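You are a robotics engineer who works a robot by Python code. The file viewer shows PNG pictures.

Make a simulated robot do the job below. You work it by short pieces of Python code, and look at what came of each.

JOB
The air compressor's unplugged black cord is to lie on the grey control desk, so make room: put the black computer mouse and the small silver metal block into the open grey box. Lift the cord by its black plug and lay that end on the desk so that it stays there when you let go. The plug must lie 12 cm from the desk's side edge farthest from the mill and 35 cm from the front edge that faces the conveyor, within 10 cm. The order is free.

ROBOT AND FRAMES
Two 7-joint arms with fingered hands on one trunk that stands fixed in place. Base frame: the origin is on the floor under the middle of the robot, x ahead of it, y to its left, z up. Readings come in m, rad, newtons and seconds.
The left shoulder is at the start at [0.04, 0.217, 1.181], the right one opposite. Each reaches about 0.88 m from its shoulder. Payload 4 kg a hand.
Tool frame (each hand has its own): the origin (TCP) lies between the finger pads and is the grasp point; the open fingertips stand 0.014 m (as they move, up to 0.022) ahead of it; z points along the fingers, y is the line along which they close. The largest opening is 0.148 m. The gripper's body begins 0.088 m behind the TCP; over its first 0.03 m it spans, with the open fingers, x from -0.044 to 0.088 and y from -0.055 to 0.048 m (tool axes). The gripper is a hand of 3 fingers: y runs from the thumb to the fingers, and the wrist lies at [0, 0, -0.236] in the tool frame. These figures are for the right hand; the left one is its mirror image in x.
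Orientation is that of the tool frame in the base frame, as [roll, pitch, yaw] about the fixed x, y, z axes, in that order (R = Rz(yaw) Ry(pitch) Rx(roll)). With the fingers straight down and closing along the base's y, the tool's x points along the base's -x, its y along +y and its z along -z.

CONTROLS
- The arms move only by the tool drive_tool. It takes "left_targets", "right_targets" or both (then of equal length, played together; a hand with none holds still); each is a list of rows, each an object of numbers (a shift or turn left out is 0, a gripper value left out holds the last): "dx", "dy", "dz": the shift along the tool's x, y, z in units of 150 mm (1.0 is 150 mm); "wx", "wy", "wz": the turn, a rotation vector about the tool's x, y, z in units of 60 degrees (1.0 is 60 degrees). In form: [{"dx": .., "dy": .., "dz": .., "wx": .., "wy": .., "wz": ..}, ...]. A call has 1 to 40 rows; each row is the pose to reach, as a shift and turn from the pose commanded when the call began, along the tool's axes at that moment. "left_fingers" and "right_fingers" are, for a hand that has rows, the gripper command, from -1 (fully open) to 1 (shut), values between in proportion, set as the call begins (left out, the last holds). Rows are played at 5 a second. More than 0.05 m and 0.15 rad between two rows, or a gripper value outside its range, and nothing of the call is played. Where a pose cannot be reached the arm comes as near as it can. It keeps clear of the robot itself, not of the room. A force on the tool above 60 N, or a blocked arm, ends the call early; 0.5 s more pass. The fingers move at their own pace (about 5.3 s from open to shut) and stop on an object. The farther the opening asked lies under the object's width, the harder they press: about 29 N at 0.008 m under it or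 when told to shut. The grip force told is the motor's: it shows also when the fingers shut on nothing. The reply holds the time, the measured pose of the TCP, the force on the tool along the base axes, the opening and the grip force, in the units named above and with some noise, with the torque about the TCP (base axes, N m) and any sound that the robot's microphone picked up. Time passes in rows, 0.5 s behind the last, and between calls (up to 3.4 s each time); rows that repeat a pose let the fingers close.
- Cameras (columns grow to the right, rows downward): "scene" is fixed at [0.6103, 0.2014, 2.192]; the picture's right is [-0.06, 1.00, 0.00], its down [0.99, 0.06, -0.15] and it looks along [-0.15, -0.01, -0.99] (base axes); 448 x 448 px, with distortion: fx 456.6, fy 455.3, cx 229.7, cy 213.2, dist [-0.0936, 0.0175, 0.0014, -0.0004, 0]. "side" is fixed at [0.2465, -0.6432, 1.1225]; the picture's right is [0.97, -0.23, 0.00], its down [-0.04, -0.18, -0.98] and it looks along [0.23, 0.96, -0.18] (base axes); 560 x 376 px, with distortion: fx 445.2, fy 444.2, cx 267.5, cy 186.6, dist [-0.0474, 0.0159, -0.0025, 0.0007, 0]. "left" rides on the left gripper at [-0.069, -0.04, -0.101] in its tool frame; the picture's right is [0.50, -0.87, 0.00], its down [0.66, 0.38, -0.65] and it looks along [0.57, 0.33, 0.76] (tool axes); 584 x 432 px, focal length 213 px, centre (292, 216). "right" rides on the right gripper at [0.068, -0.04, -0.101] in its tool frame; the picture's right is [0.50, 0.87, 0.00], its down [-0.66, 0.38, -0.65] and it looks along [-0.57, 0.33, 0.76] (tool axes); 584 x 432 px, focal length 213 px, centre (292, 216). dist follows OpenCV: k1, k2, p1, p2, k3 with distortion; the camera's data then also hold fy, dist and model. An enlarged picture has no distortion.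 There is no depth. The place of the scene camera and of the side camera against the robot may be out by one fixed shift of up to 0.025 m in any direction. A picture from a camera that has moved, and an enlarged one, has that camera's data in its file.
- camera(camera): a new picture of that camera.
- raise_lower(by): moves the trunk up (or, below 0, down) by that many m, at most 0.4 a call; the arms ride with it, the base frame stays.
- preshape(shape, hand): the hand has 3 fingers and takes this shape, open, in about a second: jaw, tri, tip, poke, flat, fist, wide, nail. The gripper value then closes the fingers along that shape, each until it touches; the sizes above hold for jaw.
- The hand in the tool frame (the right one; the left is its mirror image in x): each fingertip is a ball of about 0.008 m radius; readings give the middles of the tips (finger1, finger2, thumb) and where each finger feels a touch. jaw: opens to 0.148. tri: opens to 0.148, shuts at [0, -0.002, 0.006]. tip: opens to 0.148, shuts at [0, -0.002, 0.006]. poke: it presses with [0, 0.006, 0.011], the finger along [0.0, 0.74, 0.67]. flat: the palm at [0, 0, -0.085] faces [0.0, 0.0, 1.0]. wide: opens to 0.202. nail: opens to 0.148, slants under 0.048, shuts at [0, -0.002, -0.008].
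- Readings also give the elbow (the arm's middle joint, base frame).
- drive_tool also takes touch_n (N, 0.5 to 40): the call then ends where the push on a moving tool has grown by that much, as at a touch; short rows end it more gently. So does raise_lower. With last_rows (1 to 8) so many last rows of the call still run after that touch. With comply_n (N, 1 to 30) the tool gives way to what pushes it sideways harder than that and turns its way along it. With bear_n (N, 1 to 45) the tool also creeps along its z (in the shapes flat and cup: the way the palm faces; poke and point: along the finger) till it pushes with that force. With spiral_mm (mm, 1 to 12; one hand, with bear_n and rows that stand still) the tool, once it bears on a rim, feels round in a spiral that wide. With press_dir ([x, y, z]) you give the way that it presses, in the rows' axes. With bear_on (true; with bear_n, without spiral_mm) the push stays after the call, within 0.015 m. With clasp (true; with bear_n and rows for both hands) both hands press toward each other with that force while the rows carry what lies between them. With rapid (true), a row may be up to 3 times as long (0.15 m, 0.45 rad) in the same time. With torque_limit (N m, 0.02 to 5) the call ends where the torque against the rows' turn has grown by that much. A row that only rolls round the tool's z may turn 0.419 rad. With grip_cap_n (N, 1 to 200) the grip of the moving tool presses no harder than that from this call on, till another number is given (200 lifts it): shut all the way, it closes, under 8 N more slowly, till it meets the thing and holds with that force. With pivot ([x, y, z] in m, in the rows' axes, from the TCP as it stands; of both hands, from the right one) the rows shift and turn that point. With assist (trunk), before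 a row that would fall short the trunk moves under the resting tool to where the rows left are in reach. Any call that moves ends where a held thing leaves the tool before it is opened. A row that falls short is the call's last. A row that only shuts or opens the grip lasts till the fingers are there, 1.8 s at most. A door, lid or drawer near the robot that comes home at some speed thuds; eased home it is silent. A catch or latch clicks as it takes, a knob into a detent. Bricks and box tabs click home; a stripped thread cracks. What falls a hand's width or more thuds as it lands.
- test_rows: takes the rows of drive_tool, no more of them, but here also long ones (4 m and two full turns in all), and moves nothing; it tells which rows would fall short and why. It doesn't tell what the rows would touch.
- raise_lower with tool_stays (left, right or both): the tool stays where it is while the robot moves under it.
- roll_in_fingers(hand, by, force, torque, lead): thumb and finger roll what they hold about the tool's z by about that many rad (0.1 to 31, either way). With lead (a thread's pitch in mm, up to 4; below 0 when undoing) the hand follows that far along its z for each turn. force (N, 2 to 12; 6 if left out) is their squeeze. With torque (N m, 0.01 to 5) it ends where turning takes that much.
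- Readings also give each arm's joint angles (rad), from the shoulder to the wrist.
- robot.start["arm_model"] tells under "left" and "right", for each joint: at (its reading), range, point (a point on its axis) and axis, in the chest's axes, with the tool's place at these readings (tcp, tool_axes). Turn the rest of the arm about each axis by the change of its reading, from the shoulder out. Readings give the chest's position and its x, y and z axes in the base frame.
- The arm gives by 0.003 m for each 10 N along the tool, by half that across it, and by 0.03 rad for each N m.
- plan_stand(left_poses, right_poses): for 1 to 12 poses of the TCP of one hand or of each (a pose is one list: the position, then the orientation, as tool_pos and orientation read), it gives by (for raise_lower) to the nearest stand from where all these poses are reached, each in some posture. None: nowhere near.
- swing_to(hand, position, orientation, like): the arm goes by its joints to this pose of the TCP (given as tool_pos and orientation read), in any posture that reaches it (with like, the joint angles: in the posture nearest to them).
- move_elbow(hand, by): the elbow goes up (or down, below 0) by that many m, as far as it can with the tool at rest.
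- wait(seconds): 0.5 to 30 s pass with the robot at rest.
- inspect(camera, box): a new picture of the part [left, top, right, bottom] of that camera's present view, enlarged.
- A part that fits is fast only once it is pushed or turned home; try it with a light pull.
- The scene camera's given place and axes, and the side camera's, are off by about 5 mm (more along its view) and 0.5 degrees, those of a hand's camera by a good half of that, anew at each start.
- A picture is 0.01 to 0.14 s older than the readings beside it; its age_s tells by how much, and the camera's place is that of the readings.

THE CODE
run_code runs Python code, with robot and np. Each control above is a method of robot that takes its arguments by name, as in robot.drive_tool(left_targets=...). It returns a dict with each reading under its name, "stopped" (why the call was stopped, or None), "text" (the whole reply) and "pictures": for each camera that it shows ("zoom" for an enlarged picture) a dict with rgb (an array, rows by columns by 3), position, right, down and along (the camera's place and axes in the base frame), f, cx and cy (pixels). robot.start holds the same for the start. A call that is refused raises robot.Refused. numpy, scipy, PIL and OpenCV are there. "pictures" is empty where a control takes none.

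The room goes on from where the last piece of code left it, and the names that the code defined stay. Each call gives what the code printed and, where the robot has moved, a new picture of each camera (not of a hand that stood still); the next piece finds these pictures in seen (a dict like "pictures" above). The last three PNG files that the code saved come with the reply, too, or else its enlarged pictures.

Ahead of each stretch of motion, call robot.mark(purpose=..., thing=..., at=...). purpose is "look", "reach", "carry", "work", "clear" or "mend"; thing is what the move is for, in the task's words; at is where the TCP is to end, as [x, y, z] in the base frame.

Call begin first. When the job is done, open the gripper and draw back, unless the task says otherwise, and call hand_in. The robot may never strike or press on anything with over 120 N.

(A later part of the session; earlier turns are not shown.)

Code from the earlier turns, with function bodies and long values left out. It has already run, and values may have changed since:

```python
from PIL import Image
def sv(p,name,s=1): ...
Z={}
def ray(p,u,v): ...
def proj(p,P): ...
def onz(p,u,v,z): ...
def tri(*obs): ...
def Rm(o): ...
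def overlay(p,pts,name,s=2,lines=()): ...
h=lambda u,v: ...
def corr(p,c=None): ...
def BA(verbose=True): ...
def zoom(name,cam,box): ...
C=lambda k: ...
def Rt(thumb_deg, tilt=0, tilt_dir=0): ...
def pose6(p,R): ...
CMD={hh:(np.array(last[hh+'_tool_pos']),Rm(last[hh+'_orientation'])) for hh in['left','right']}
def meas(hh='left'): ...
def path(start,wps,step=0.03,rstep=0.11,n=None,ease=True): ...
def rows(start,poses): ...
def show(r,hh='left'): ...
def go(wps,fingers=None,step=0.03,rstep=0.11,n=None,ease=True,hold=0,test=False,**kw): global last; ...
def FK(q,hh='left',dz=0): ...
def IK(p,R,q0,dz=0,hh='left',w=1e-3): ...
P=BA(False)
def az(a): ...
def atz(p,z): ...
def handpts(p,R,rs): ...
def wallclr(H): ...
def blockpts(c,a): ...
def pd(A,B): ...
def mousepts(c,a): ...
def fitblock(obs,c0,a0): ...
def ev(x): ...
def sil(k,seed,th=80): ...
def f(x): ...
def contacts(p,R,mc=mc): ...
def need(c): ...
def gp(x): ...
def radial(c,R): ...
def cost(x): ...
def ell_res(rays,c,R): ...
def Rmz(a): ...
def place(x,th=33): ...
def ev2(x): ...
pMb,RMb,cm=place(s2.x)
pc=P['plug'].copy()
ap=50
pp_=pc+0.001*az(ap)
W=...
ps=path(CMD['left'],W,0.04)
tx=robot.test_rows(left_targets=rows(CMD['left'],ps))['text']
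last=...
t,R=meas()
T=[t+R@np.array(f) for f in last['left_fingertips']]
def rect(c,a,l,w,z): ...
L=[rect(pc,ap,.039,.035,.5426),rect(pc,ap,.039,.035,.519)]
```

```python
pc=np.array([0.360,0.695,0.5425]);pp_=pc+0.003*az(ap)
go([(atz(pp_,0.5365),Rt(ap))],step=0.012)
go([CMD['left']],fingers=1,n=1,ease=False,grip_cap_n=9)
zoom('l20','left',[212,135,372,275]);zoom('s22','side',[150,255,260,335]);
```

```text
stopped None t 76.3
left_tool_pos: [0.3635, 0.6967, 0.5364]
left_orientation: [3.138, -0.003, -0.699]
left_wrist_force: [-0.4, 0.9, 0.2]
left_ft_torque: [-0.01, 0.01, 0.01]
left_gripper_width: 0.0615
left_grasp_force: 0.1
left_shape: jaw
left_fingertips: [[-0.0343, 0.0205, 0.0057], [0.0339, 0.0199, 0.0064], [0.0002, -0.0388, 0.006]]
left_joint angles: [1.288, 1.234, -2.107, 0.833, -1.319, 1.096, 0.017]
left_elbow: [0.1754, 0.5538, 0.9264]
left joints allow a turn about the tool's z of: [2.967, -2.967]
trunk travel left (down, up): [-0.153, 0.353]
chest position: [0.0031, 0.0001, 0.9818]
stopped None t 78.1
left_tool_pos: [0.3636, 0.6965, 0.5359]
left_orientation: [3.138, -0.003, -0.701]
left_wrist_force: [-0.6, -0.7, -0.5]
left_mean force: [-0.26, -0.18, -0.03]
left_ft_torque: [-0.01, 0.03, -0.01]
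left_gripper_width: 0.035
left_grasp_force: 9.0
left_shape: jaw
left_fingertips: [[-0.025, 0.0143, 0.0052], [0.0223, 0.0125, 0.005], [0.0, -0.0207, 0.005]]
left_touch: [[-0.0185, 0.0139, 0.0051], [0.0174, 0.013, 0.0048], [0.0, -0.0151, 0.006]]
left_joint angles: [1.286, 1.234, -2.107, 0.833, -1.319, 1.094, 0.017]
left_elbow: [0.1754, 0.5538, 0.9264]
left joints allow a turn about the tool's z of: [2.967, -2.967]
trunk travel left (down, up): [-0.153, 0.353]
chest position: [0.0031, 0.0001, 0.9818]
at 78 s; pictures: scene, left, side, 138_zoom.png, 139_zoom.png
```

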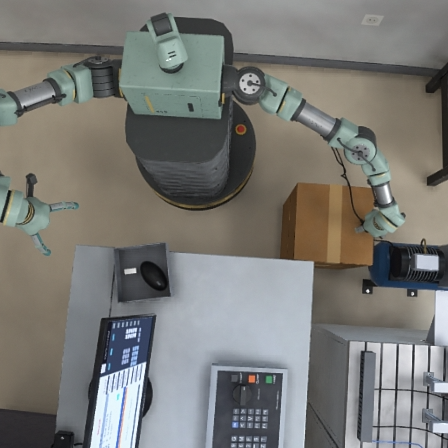

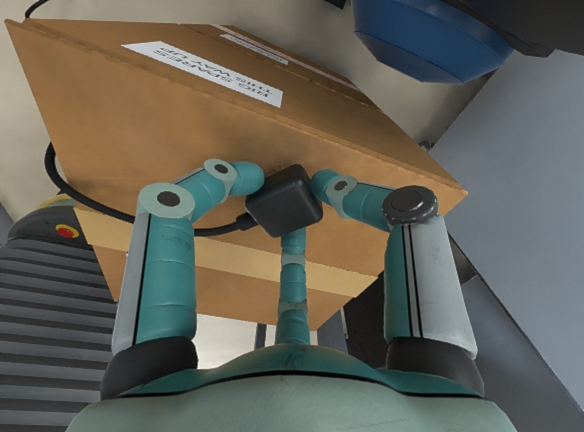

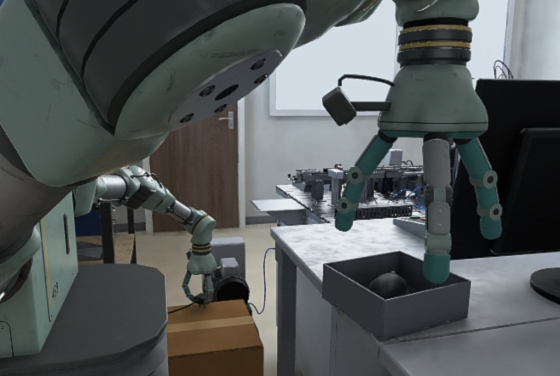

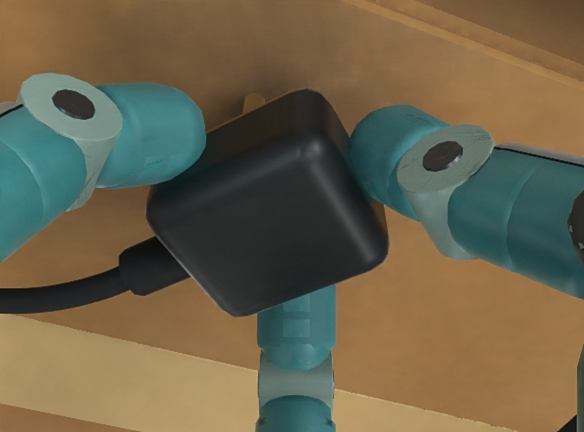

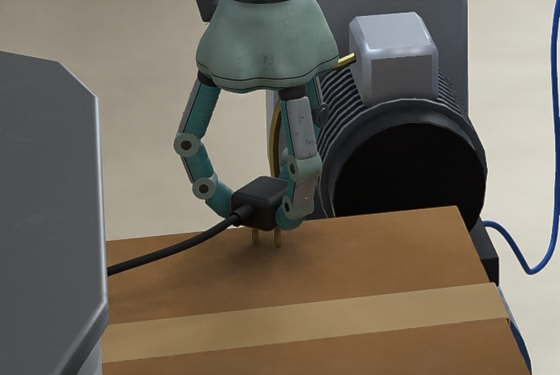

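```python
robot.mark(purpose='carry',thing='black plug',at=[0.65,0.115,0.862])
last=robot.raise_lower(by=0.11);show(last);CMD['left']=(meas()[0],Rt(ap))
zoom('l21','left',[212,135,372,275])
if last['stopped'] is None and last['left_gripper_width']>0.03:
    go([([0.39,0.66,0.78],Rt(28)),([0.45,0.56,0.90],Rt(-5))],step=0.024)
    zoom('l22','left',[212,135,372,275])
```

```text
stopped None t 80.2
left_tool_pos: [0.3627, 0.6976, 0.6449]
left_orientation: [3.139, -0.003, -0.701]
left_wrist_force: [-0.9, 0.7, -1.0]
left_ft_torque: [0.04, -0.03, 0.02]
left_gripper_width: 0.0339
left_grasp_force: 8.4
left_shape: jaw
left_fingertips: [[-0.0244, 0.0156, 0.0062], [0.0224, 0.0132, 0.0061], [-0.0002, -0.0199, 0.0053]]
left_touch: [[-0.0204, 0.0149, 0.0055], [0.0163, 0.0136, 0.0053], [-0.0005, -0.014, 0.0049]]
left_joint angles: [1.292, 1.234, -2.115, 0.836, -1.314, 1.089, 0.019]
left_elbow: [0.1748, 0.5541, 1.0399]
trunk travel left (down, up): [-0.263, 0.243]
chest position: [0.0032, 0.0023, 1.091]
stopped None t 84.3
left_tool_pos: [0.4501, 0.5598, 0.9017]
left_orientation: [3.14, -0.004, -1.654]
left_wrist_force: [0.3, -0.6, -2.0]
left_ft_torque: [-0.02, -0.07, 0.0]
left_gripper_width: 0.0351
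left_grasp_force: 9.3
left_shape: jaw
left_fingertips: [[-0.0244, 0.0156, 0.0062], [0.0224, 0.0132, 0.0061], [0.0, -0.0209, 0.0055]]
left_touch: [[-0.0199, 0.0149, 0.0052], [0.0165, 0.0134, 0.0064], [-0.0004, -0.0142, 0.0052]]
left_joint angles: [2.089, 1.257, -2.135, 1.401, -1.993, 1.854, -0.576]
left_elbow: [0.1702, 0.5553, 1.1456]
left joints allow a turn about the tool's z of: [2.443, -3.665]
trunk travel left (down, up): [-0.263, 0.243]
chest position: [0.0049, 0.0002, 1.0923]
at 85 s; pictures: scene, right, left, side, 142_zoom.png, 144_zoom.png
```

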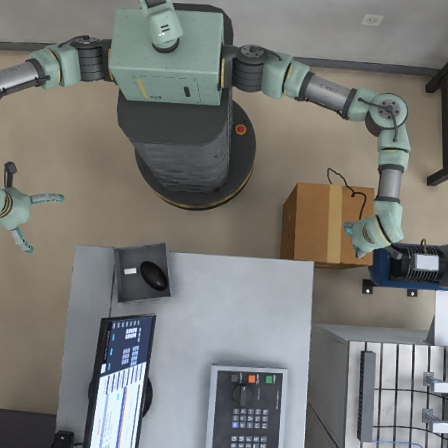

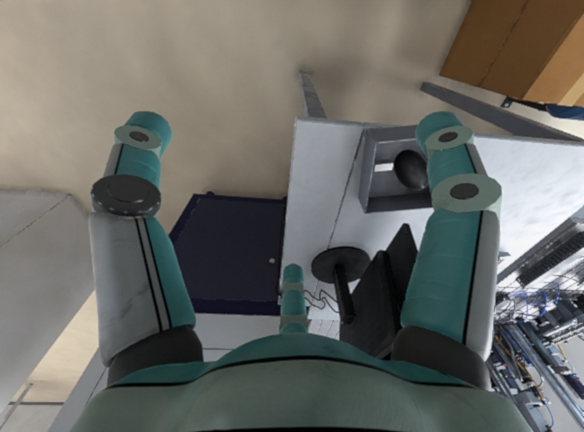

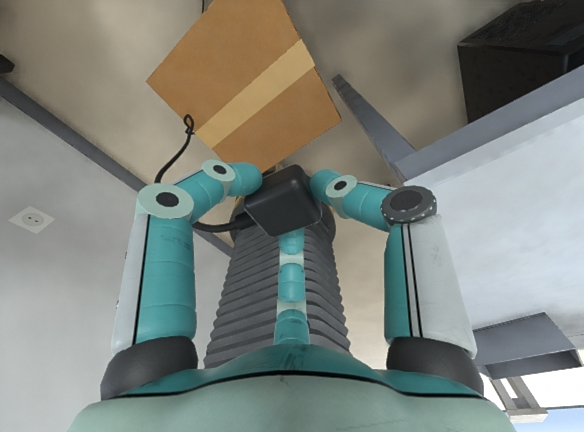

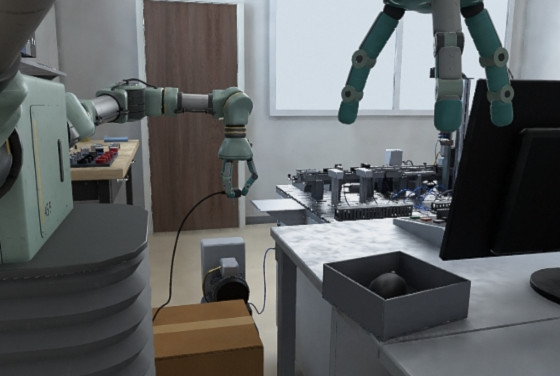

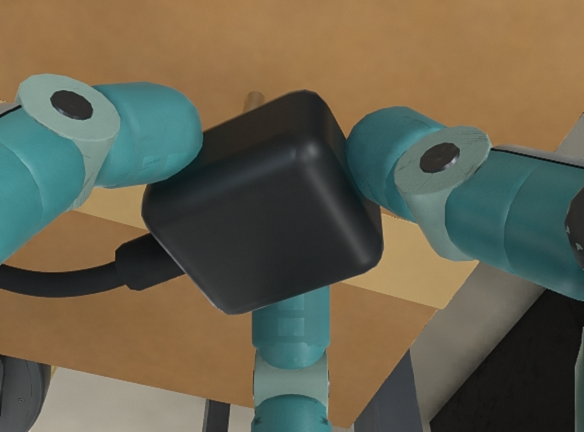

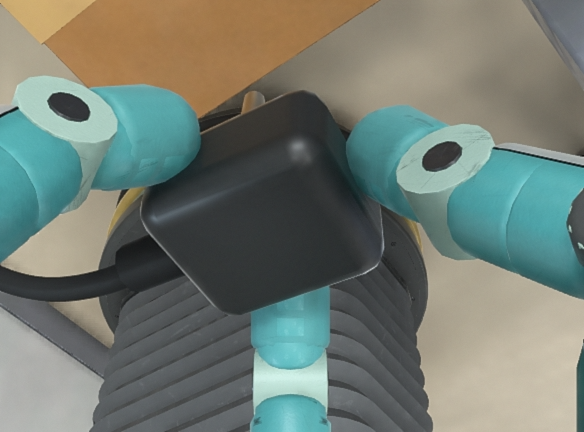

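```python
W=[([0.60,0.42,0.905],Rt(-28)),([0.66,0.29,0.89],Rt(-45))]
ps=path(CMD['left'],W,0.022);tx=robot.test_rows(left_targets=rows(CMD['left'],ps))['text'];print(tx)
if tx.startswith('every row'):
    go(W,step=0.022)
    zoom('c15','scene',[240,150,410,320]);zoom('r7','right',[420,0,584,150]);zoom('s23','side',[130,170,410,376])
```

```text
every row is in reach
left fingertips at the last pose, as now bent (base frame): [[0.666, 0.319, 0.886], [0.635, 0.284, 0.886], [0.674, 0.275, 0.888]]
stopped None t 89.6
left_tool_pos: [0.6588, 0.2907, 0.8929]
left_orientation: [-3.138, -0.004, -2.353]
left_wrist_force: [-0.8, 0.0, -1.6]
left_ft_torque: [-0.03, -0.01, 0.03]
left_gripper_width: 0.0339
left_grasp_force: 9.2
left_shape: jaw
left_fingertips: [[-0.0254, 0.0151, 0.0047], [0.0224, 0.0132, 0.0061], [0.0, -0.0209, 0.0055]]
left_touch: [[-0.0186, 0.0149, 0.0058], [0.0167, 0.0119, 0.0065], [-0.0002, -0.0152, 0.0065]]
left_joint angles: [1.768, 0.431, -1.981, 0.773, -1.758, 1.775, -1.044]
left_elbow: [0.3819, 0.3449, 1.1487]
left joints allow a turn about the tool's z of: [1.92, -4.014]
trunk travel left (down, up): [-0.263, 0.243]
chest position: [0.0055, 0.0001, 1.0926]
at 90 s; pictures: scene, left, side, 148_zoom.png, 149_zoom.png, 150_zoom.png
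```

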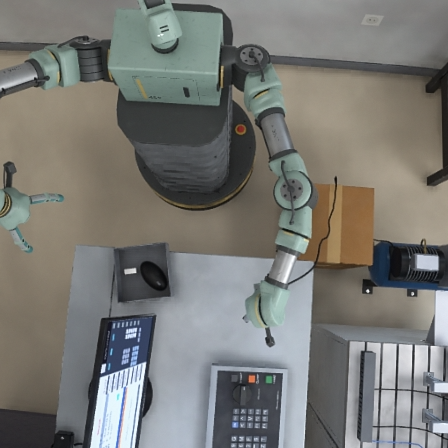

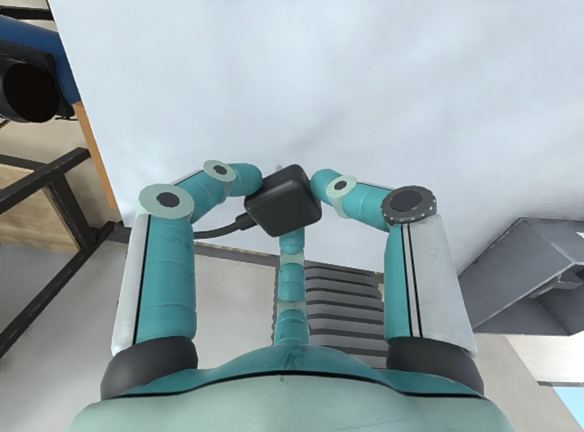

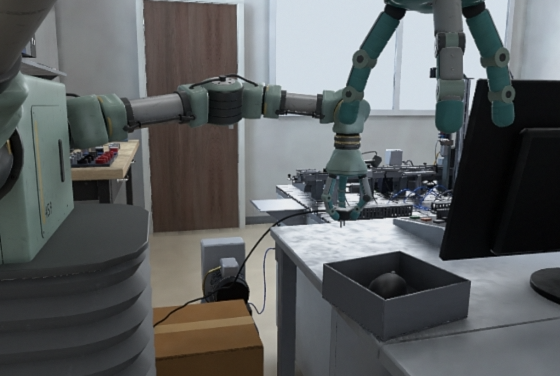

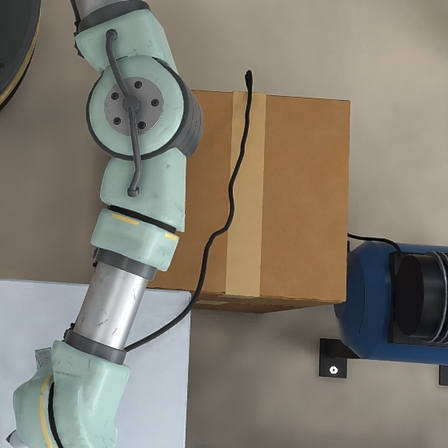

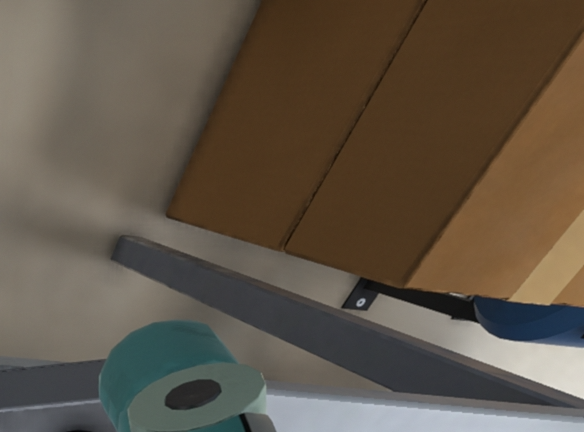

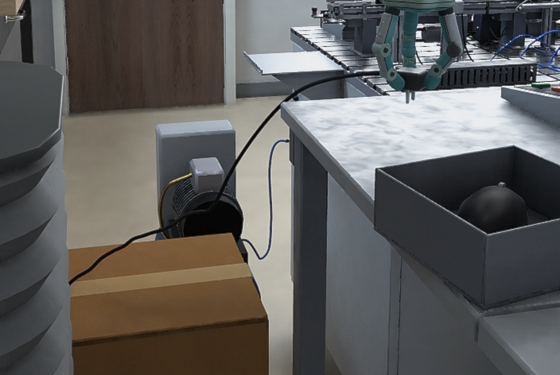

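```python
W=[([0.668,0.20,0.88],Rt(-56)),([0.658,0.112,0.873],Rt(-62))]
ps=path(CMD['left'],W,0.018);tx=robot.test_rows(left_targets=rows(CMD['left'],ps))['text'];print(tx)
if tx.startswith('every row'):
    go(W,step=0.018,hold=5)
    zoom('c16','scene',[150,150,390,330]);zoom('s24','side',[130,170,410,376])
```

```text
every row is in reach
left fingertips at the last pose, as now bent (base frame): [[0.673, 0.137, 0.867], [0.633, 0.113, 0.866], [0.668, 0.093, 0.867]]
stopped None t 94.3
left_tool_pos: [0.6567, 0.1099, 0.8715]
left_orientation: [3.139, 0.001, -2.655]
left_wrist_force: [-0.8, -0.3, -0.3]
left_mean force: [-0.53, 0.33, -0.8]
left_ft_torque: [0.03, 0.0, 0.08]
left_gripper_width: 0.0338
left_grasp_force: 8.8
left_shape: jaw
left_fingertips: [[-0.0254, 0.0151, 0.0047], [0.0224, 0.0132, 0.0061], [0.0008, -0.0209, 0.0059]]
left_touch: [[-0.0193, 0.0142, 0.0046], [0.0164, 0.0135, 0.0057], [0.0001, -0.0148, 0.0057]]
left_joint angles: [1.719, 0.131, -1.941, 0.749, -1.747, 1.735, -1.049]
left_elbow: [0.4018, 0.2373, 1.1351]
left joints allow a turn about the tool's z of: [1.92, -4.014]
trunk travel left (down, up): [-0.263, 0.243]
chest position: [0.0057, -0.0001, 1.0928]
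at 94 s; pictures: scene, left, side, 154_zoom.png, 155_zoom.png
```

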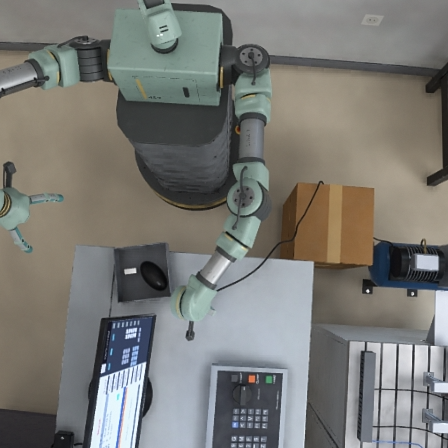

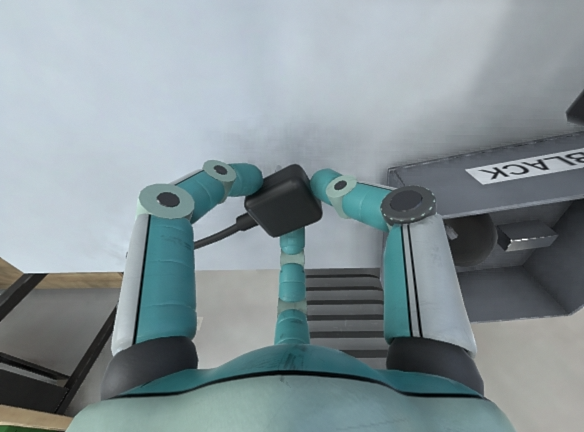

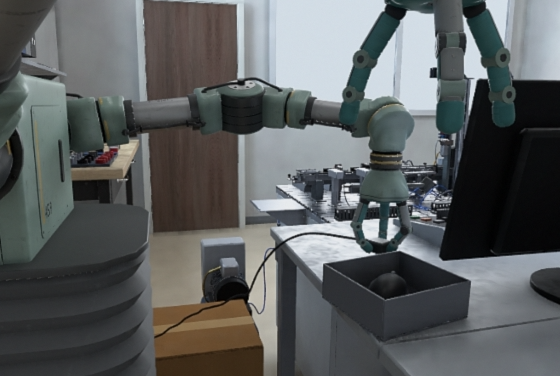

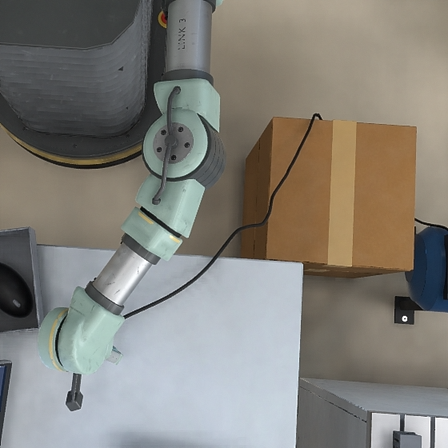

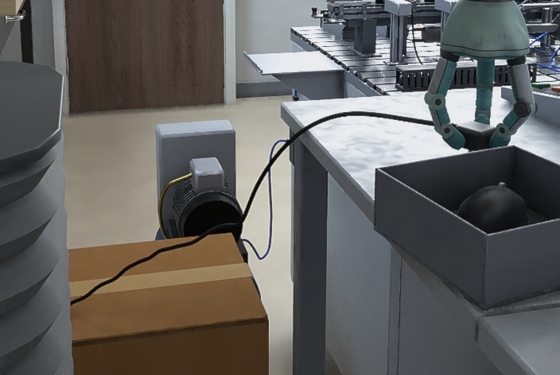

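```python
go([([0.649,0.122,0.867],Rt(-60))],step=0.008)
last=robot.wait(seconds=2.5);show(last)
zoom('s25','side',[130,170,410,376]);
```

```text
stopped None t 95.7
left_tool_pos: [0.6487, 0.1229, 0.8662]
left_orientation: [3.135, 0.0, -2.626]
left_wrist_force: [-0.6, -0.1, -1.1]
left_ft_torque: [-0.02, 0.02, 0.03]
left_gripper_width: 0.0338
left_grasp_force: 9.8
left_shape: jaw
left_fingertips: [[-0.0254, 0.0151, 0.0047], [0.0224, 0.0132, 0.0061], [0.0008, -0.0209, 0.0059]]
left_touch: [[-0.019, 0.0152, 0.0043], [0.0168, 0.0138, 0.0057], [-0.0001, -0.015, 0.0061]]
left_joint angles: [1.721, 0.188, -1.937, 0.853, -1.759, 1.705, -0.963]
left_elbow: [0.4006, 0.2568, 1.1351]
left joints allow a turn about the tool's z of: [1.92, -4.014]
trunk travel left (down, up): [-0.263, 0.243]
chest position: [0.0058, -0.0001, 1.0928]
stopped None t 98.2
left_tool_pos: [0.6486, 0.1227, 0.8663]
left_orientation: [3.138, -0.001, -2.626]
left_wrist_force: [-0.5, 0.0, -1.3]
left_mean force: [-0.19, 0.11, -0.64]
left_ft_torque: [-0.03, 0.03, 0.04]
left_gripper_width: 0.0338
left_grasp_force: 8.9
left_shape: jaw
left_fingertips: [[-0.0254, 0.0151, 0.0047], [0.0224, 0.0132, 0.0061], [0.0008, -0.0209, 0.0059]]
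left_touch: [[-0.0191, 0.0151, 0.0048], [0.0168, 0.0131, 0.006], [0.0, -0.0154, 0.006]]
left_joint angles: [1.721, 0.188, -1.937, 0.853, -1.758, 1.705, -0.963]
left_elbow: [0.4006, 0.2568, 1.1351]
trunk travel left (down, up): [-0.263, 0.243]
chest position: [0.0057, -0.0001, 1.0928]
at 98 s; pictures: scene, left, side, 159_zoom.png
```

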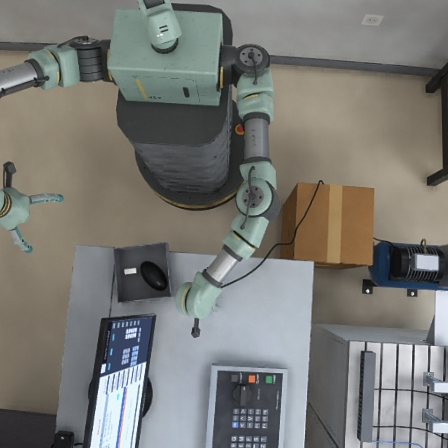

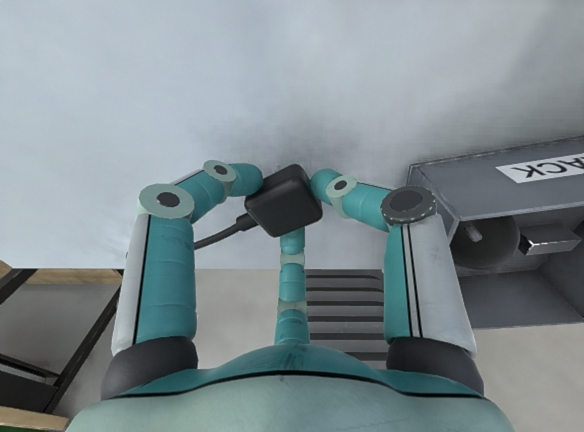

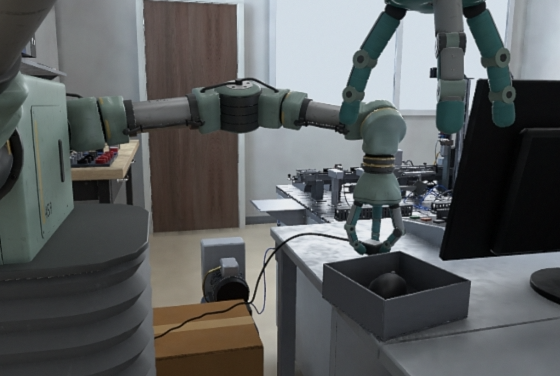

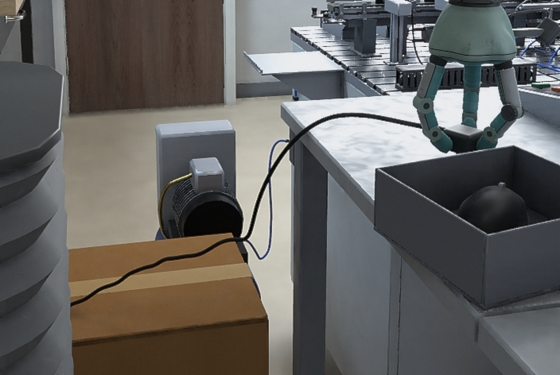

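```python
go([([0.649,0.122,0.858],Rt(-60))],step=0.002,ease=False,touch_n=1.5)
if last['stopped'] is not None and meas()[0][2]<0.8645:
    robot.mark(purpose='clear',thing='black plug',at=[0.649,0.122,0.862])
    go([CMD['left']],fingers=0.27,n=1,ease=False)
zoom('l23','left',[192,115,392,295]);zoom('s26','side',[130,170,410,376]);
```

```text
stopped stopped in row 5 (left hand): the force on the tool changed by as much as was asked; the commanded pose now lies on the row's line, as far along as the tool got t 99.9
left_tool_pos: [0.6487, 0.1227, 0.8602]
left_orientation: [3.135, -0.001, -2.626]
left_wrist_force: [-0.7, -0.2, -0.8]
left_ft_torque: [0.0, 0.01, 0.02]
left_gripper_width: 0.0339
left_grasp_force: 8.7
left_shape: jaw
left_fingertips: [[-0.0254, 0.0151, 0.0047], [0.0224, 0.0132, 0.0061], [0.0008, -0.0209, 0.0059]]
left_touch: [[-0.0181, 0.0149, 0.0051], [0.0175, 0.0123, 0.0063], [-0.0001, -0.0149, 0.0058]]
left_joint angles: [1.712, 0.188, -1.937, 0.852, -1.759, 1.698, -0.96]
left_elbow: [0.4038, 0.258, 1.1344]
left joints allow a turn about the tool's z of: [1.92, -4.014]
trunk travel left (down, up): [-0.263, 0.243]
chest position: [0.0058, -0.0001, 1.0927]
stopped in row 5 (left hand): the force on the tool changed by as much as was asked; the commanded pose now lies on the row's line, as far along as the tool got
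stopped None t 101.4
left_tool_pos: [0.6491, 0.1227, 0.8602]
left_orientation: [3.137, 0.006, -2.618]
left_wrist_force: [0.1, 1.4, -0.2]
left_mean force: [0.07, 0.06, 0.14]
left_ft_torque: [0.04, -0.01, -0.01]
left_gripper_width: 0.0548
left_grasp_force: 0.1
left_shape: jaw
left_fingertips: [[-0.0308, 0.0187, 0.0057], [0.0313, 0.0176, 0.0062], [0.0002, -0.0348, 0.0062]]
left_joint angles: [1.714, 0.192, -1.936, 0.866, -1.765, 1.688, -0.937]
left_elbow: [0.4007, 0.2586, 1.1373]
left joints allow a turn about the tool's z of: [1.92, -4.014]
trunk travel left (down, up): [-0.263, 0.243]
chest position: [0.0057, -0.0001, 1.0928]
at 102 s; pictures: scene, left, side, 163_zoom.png, 164_zoom.png
```

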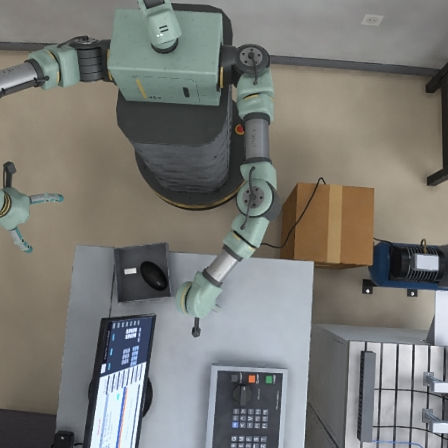

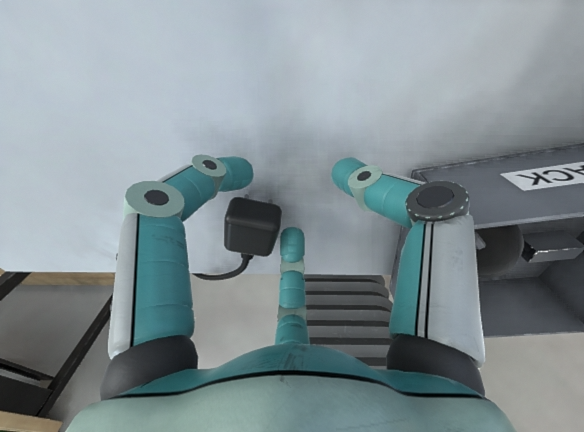

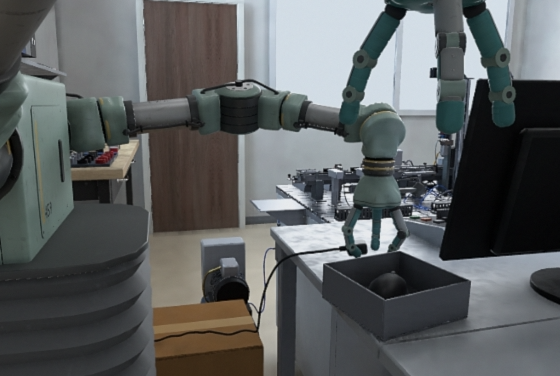

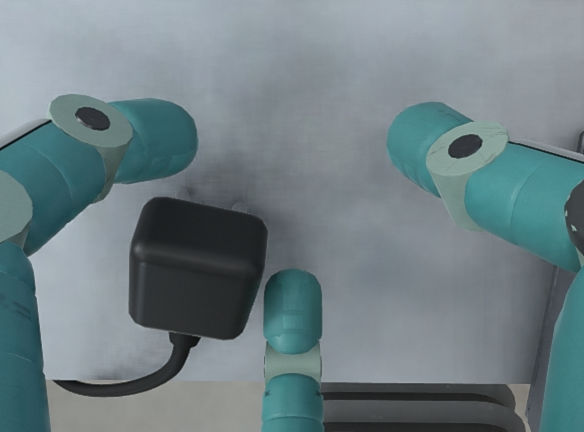

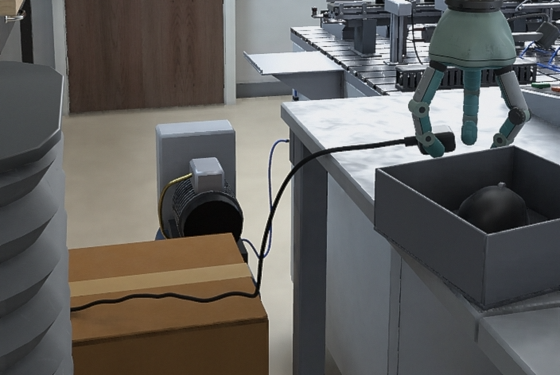

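```python
last=robot.wait(seconds=0.5);print(last['time'])
zoom('l24','left',[192,115,392,295]);zoom('s27','side',[130,170,410,376]);zoom('c17','scene',[170,160,380,330]);
print(tri((C('l23'),190,295),(C('s26'),436,133)))
```

```text
102.7
(array([0.6241, 0.1505, 0.8656]), [0.0009, 0.0009])
at 103 s; pictures: scene, side, 167_zoom.png, 168_zoom.png, 169_zoom.png
```

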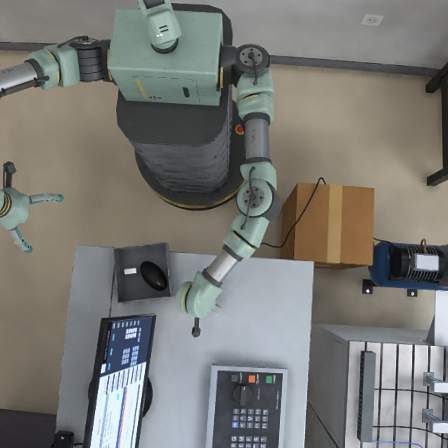

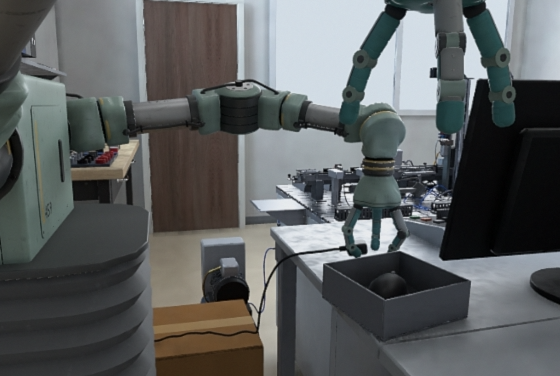

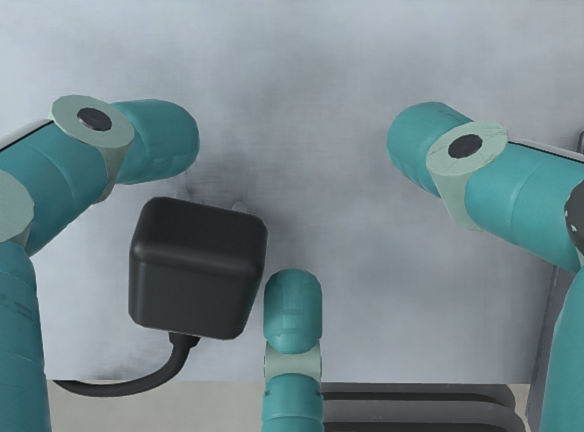

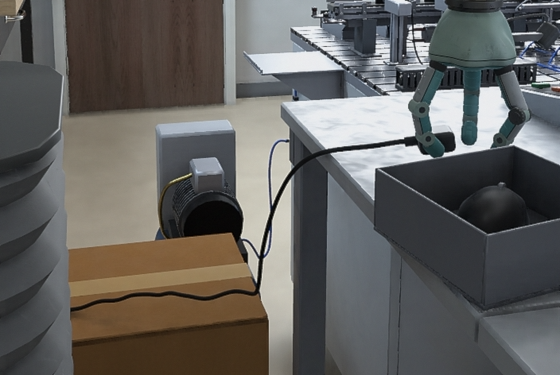

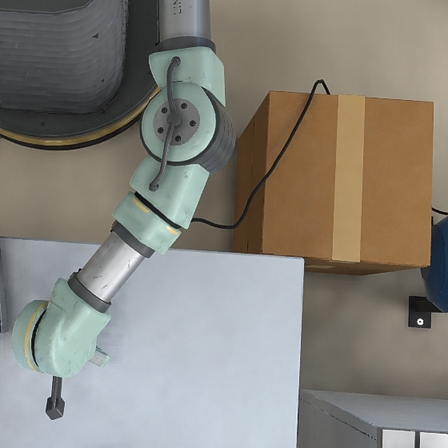

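```python
robot.mark(purpose='clear',thing='black plug',at=[0.50,0.32,1.03])
CMD['left']=(meas()[0],Rt(-60))
go([([0.651,0.116,0.885],Rt(-60)),([0.635,0.125,0.96],Rt(-60)),([0.50,0.32,1.03],Rt(-50))],step=0.026)
zoom('c18','scene',[170,235,260,325])
last=robot.wait(seconds=15)
zoom('c19','scene',[170,235,260,325]);zoom('s28','side',[240,200,400,310]);
```

```text
stopped None t 107.4
left_tool_pos: [0.4994, 0.3195, 1.0299]
left_orientation: [-3.138, 0.004, -2.445]
left_wrist_force: [-0.5, 0.9, -0.1]
left_ft_torque: [0.0, -0.02, 0.0]
left_gripper_width: 0.0543
left_grasp_force: 0.0
left_shape: jaw
left_fingertips: [[-0.0309, 0.0169, 0.006], [0.0296, 0.0181, 0.0063], [0.0002, -0.0348, 0.0062]]
left_joint angles: [2.224, 0.838, -2.026, 1.593, -1.799, 1.965, -0.852]
left_elbow: [0.2576, 0.4738, 1.243]
left joints allow a turn about the tool's z of: [2.094, -4.363]
trunk travel left (down, up): [-0.263, 0.243]
chest position: [0.0049, 0.0009, 1.091]
at 122 s; pictures: scene, left, side, 172_zoom.png, 174_zoom.png, 175_zoom.png
```

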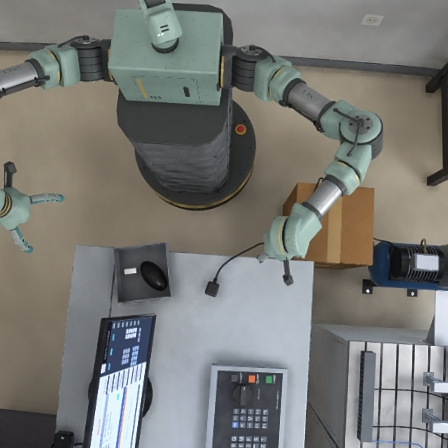

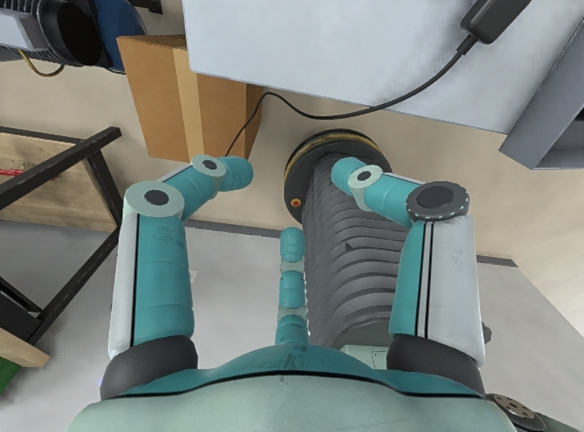

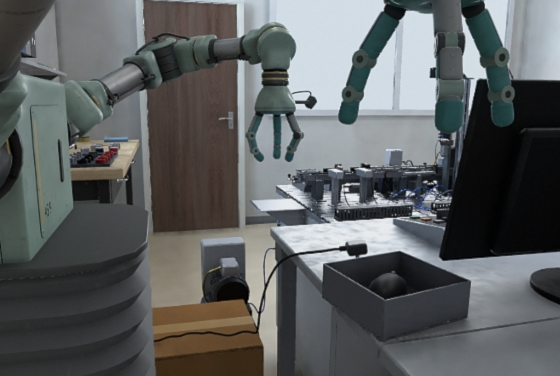

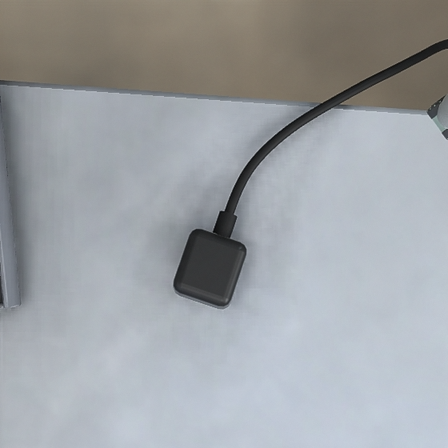

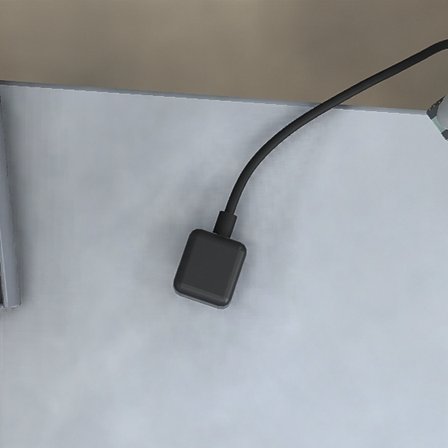

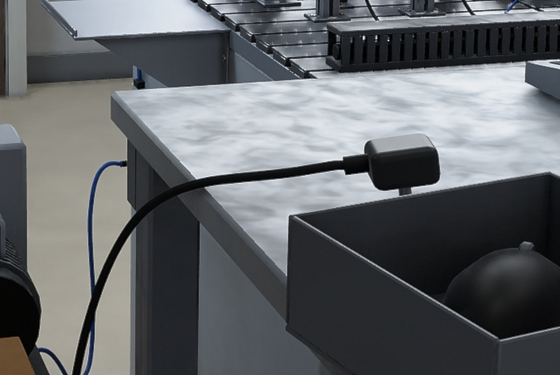

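```python
def cen(k):
    g=Z[k]['rgb'].mean(2)<85;g[:236]=0;g[:,:150]=0;g[:,270:]=0;ys,xs=np.nonzero(g);return xs.mean(),ys.mean()
print(cen('c18'),cen('c19'))
pf,e=tri((C('c19'),211,266),(C('s28'),399,143));print(pf,e,'side',pf[0]-P['deskc'][0],'front',P['deskc'][1]-pf[1],'off',np.hypot(pf[0]-P['deskc'][0]-.12,P['deskc'][1]-pf[1]-.35))
zoom('c20','scene',[50,230,320,448]);zoom('c21','scene',[95,225,195,325])
Image.fromarray(np.hstack([Z['c7']['rgb'],Z['c20']['rgb']])).save('a.png');Image.fromarray(np.hstack([Z['c3']['rgb'],Z['c21']['rgb']])).save('b.png')
```

```text
(np.float64(209.66640337019484), np.float64(268.115850447604)) (np.float64(209.6614007372301), np.float64(268.11137440758296))
[0.6224 0.1513 0.8684] [0.0, 0.0] side 0.10166580576090223 front 0.2966756393276049 off 0.056388209046897765
at 122 s; pictures: a.png, b.png
```

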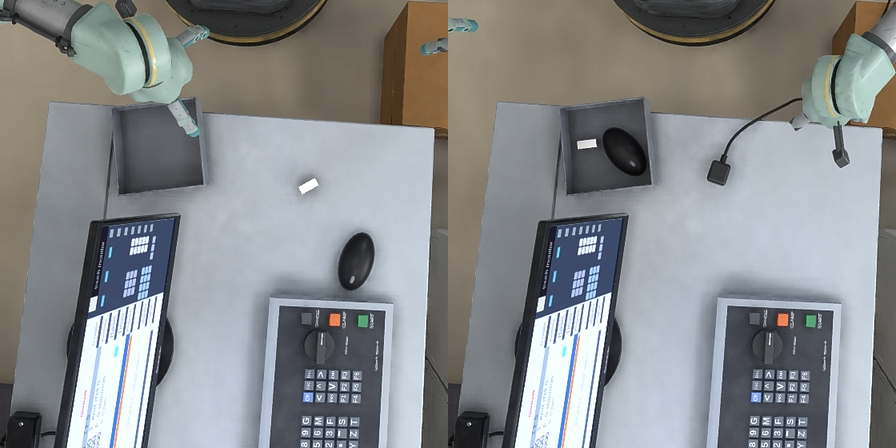

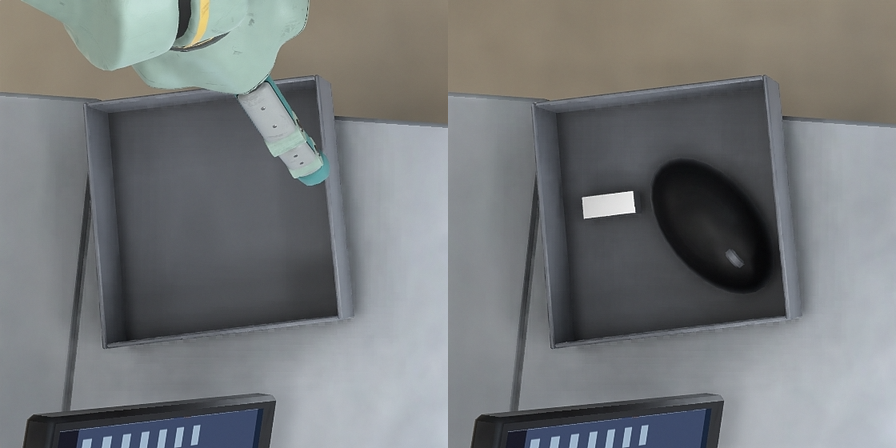

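Request:
hand_in()

```text
Handed in.
```

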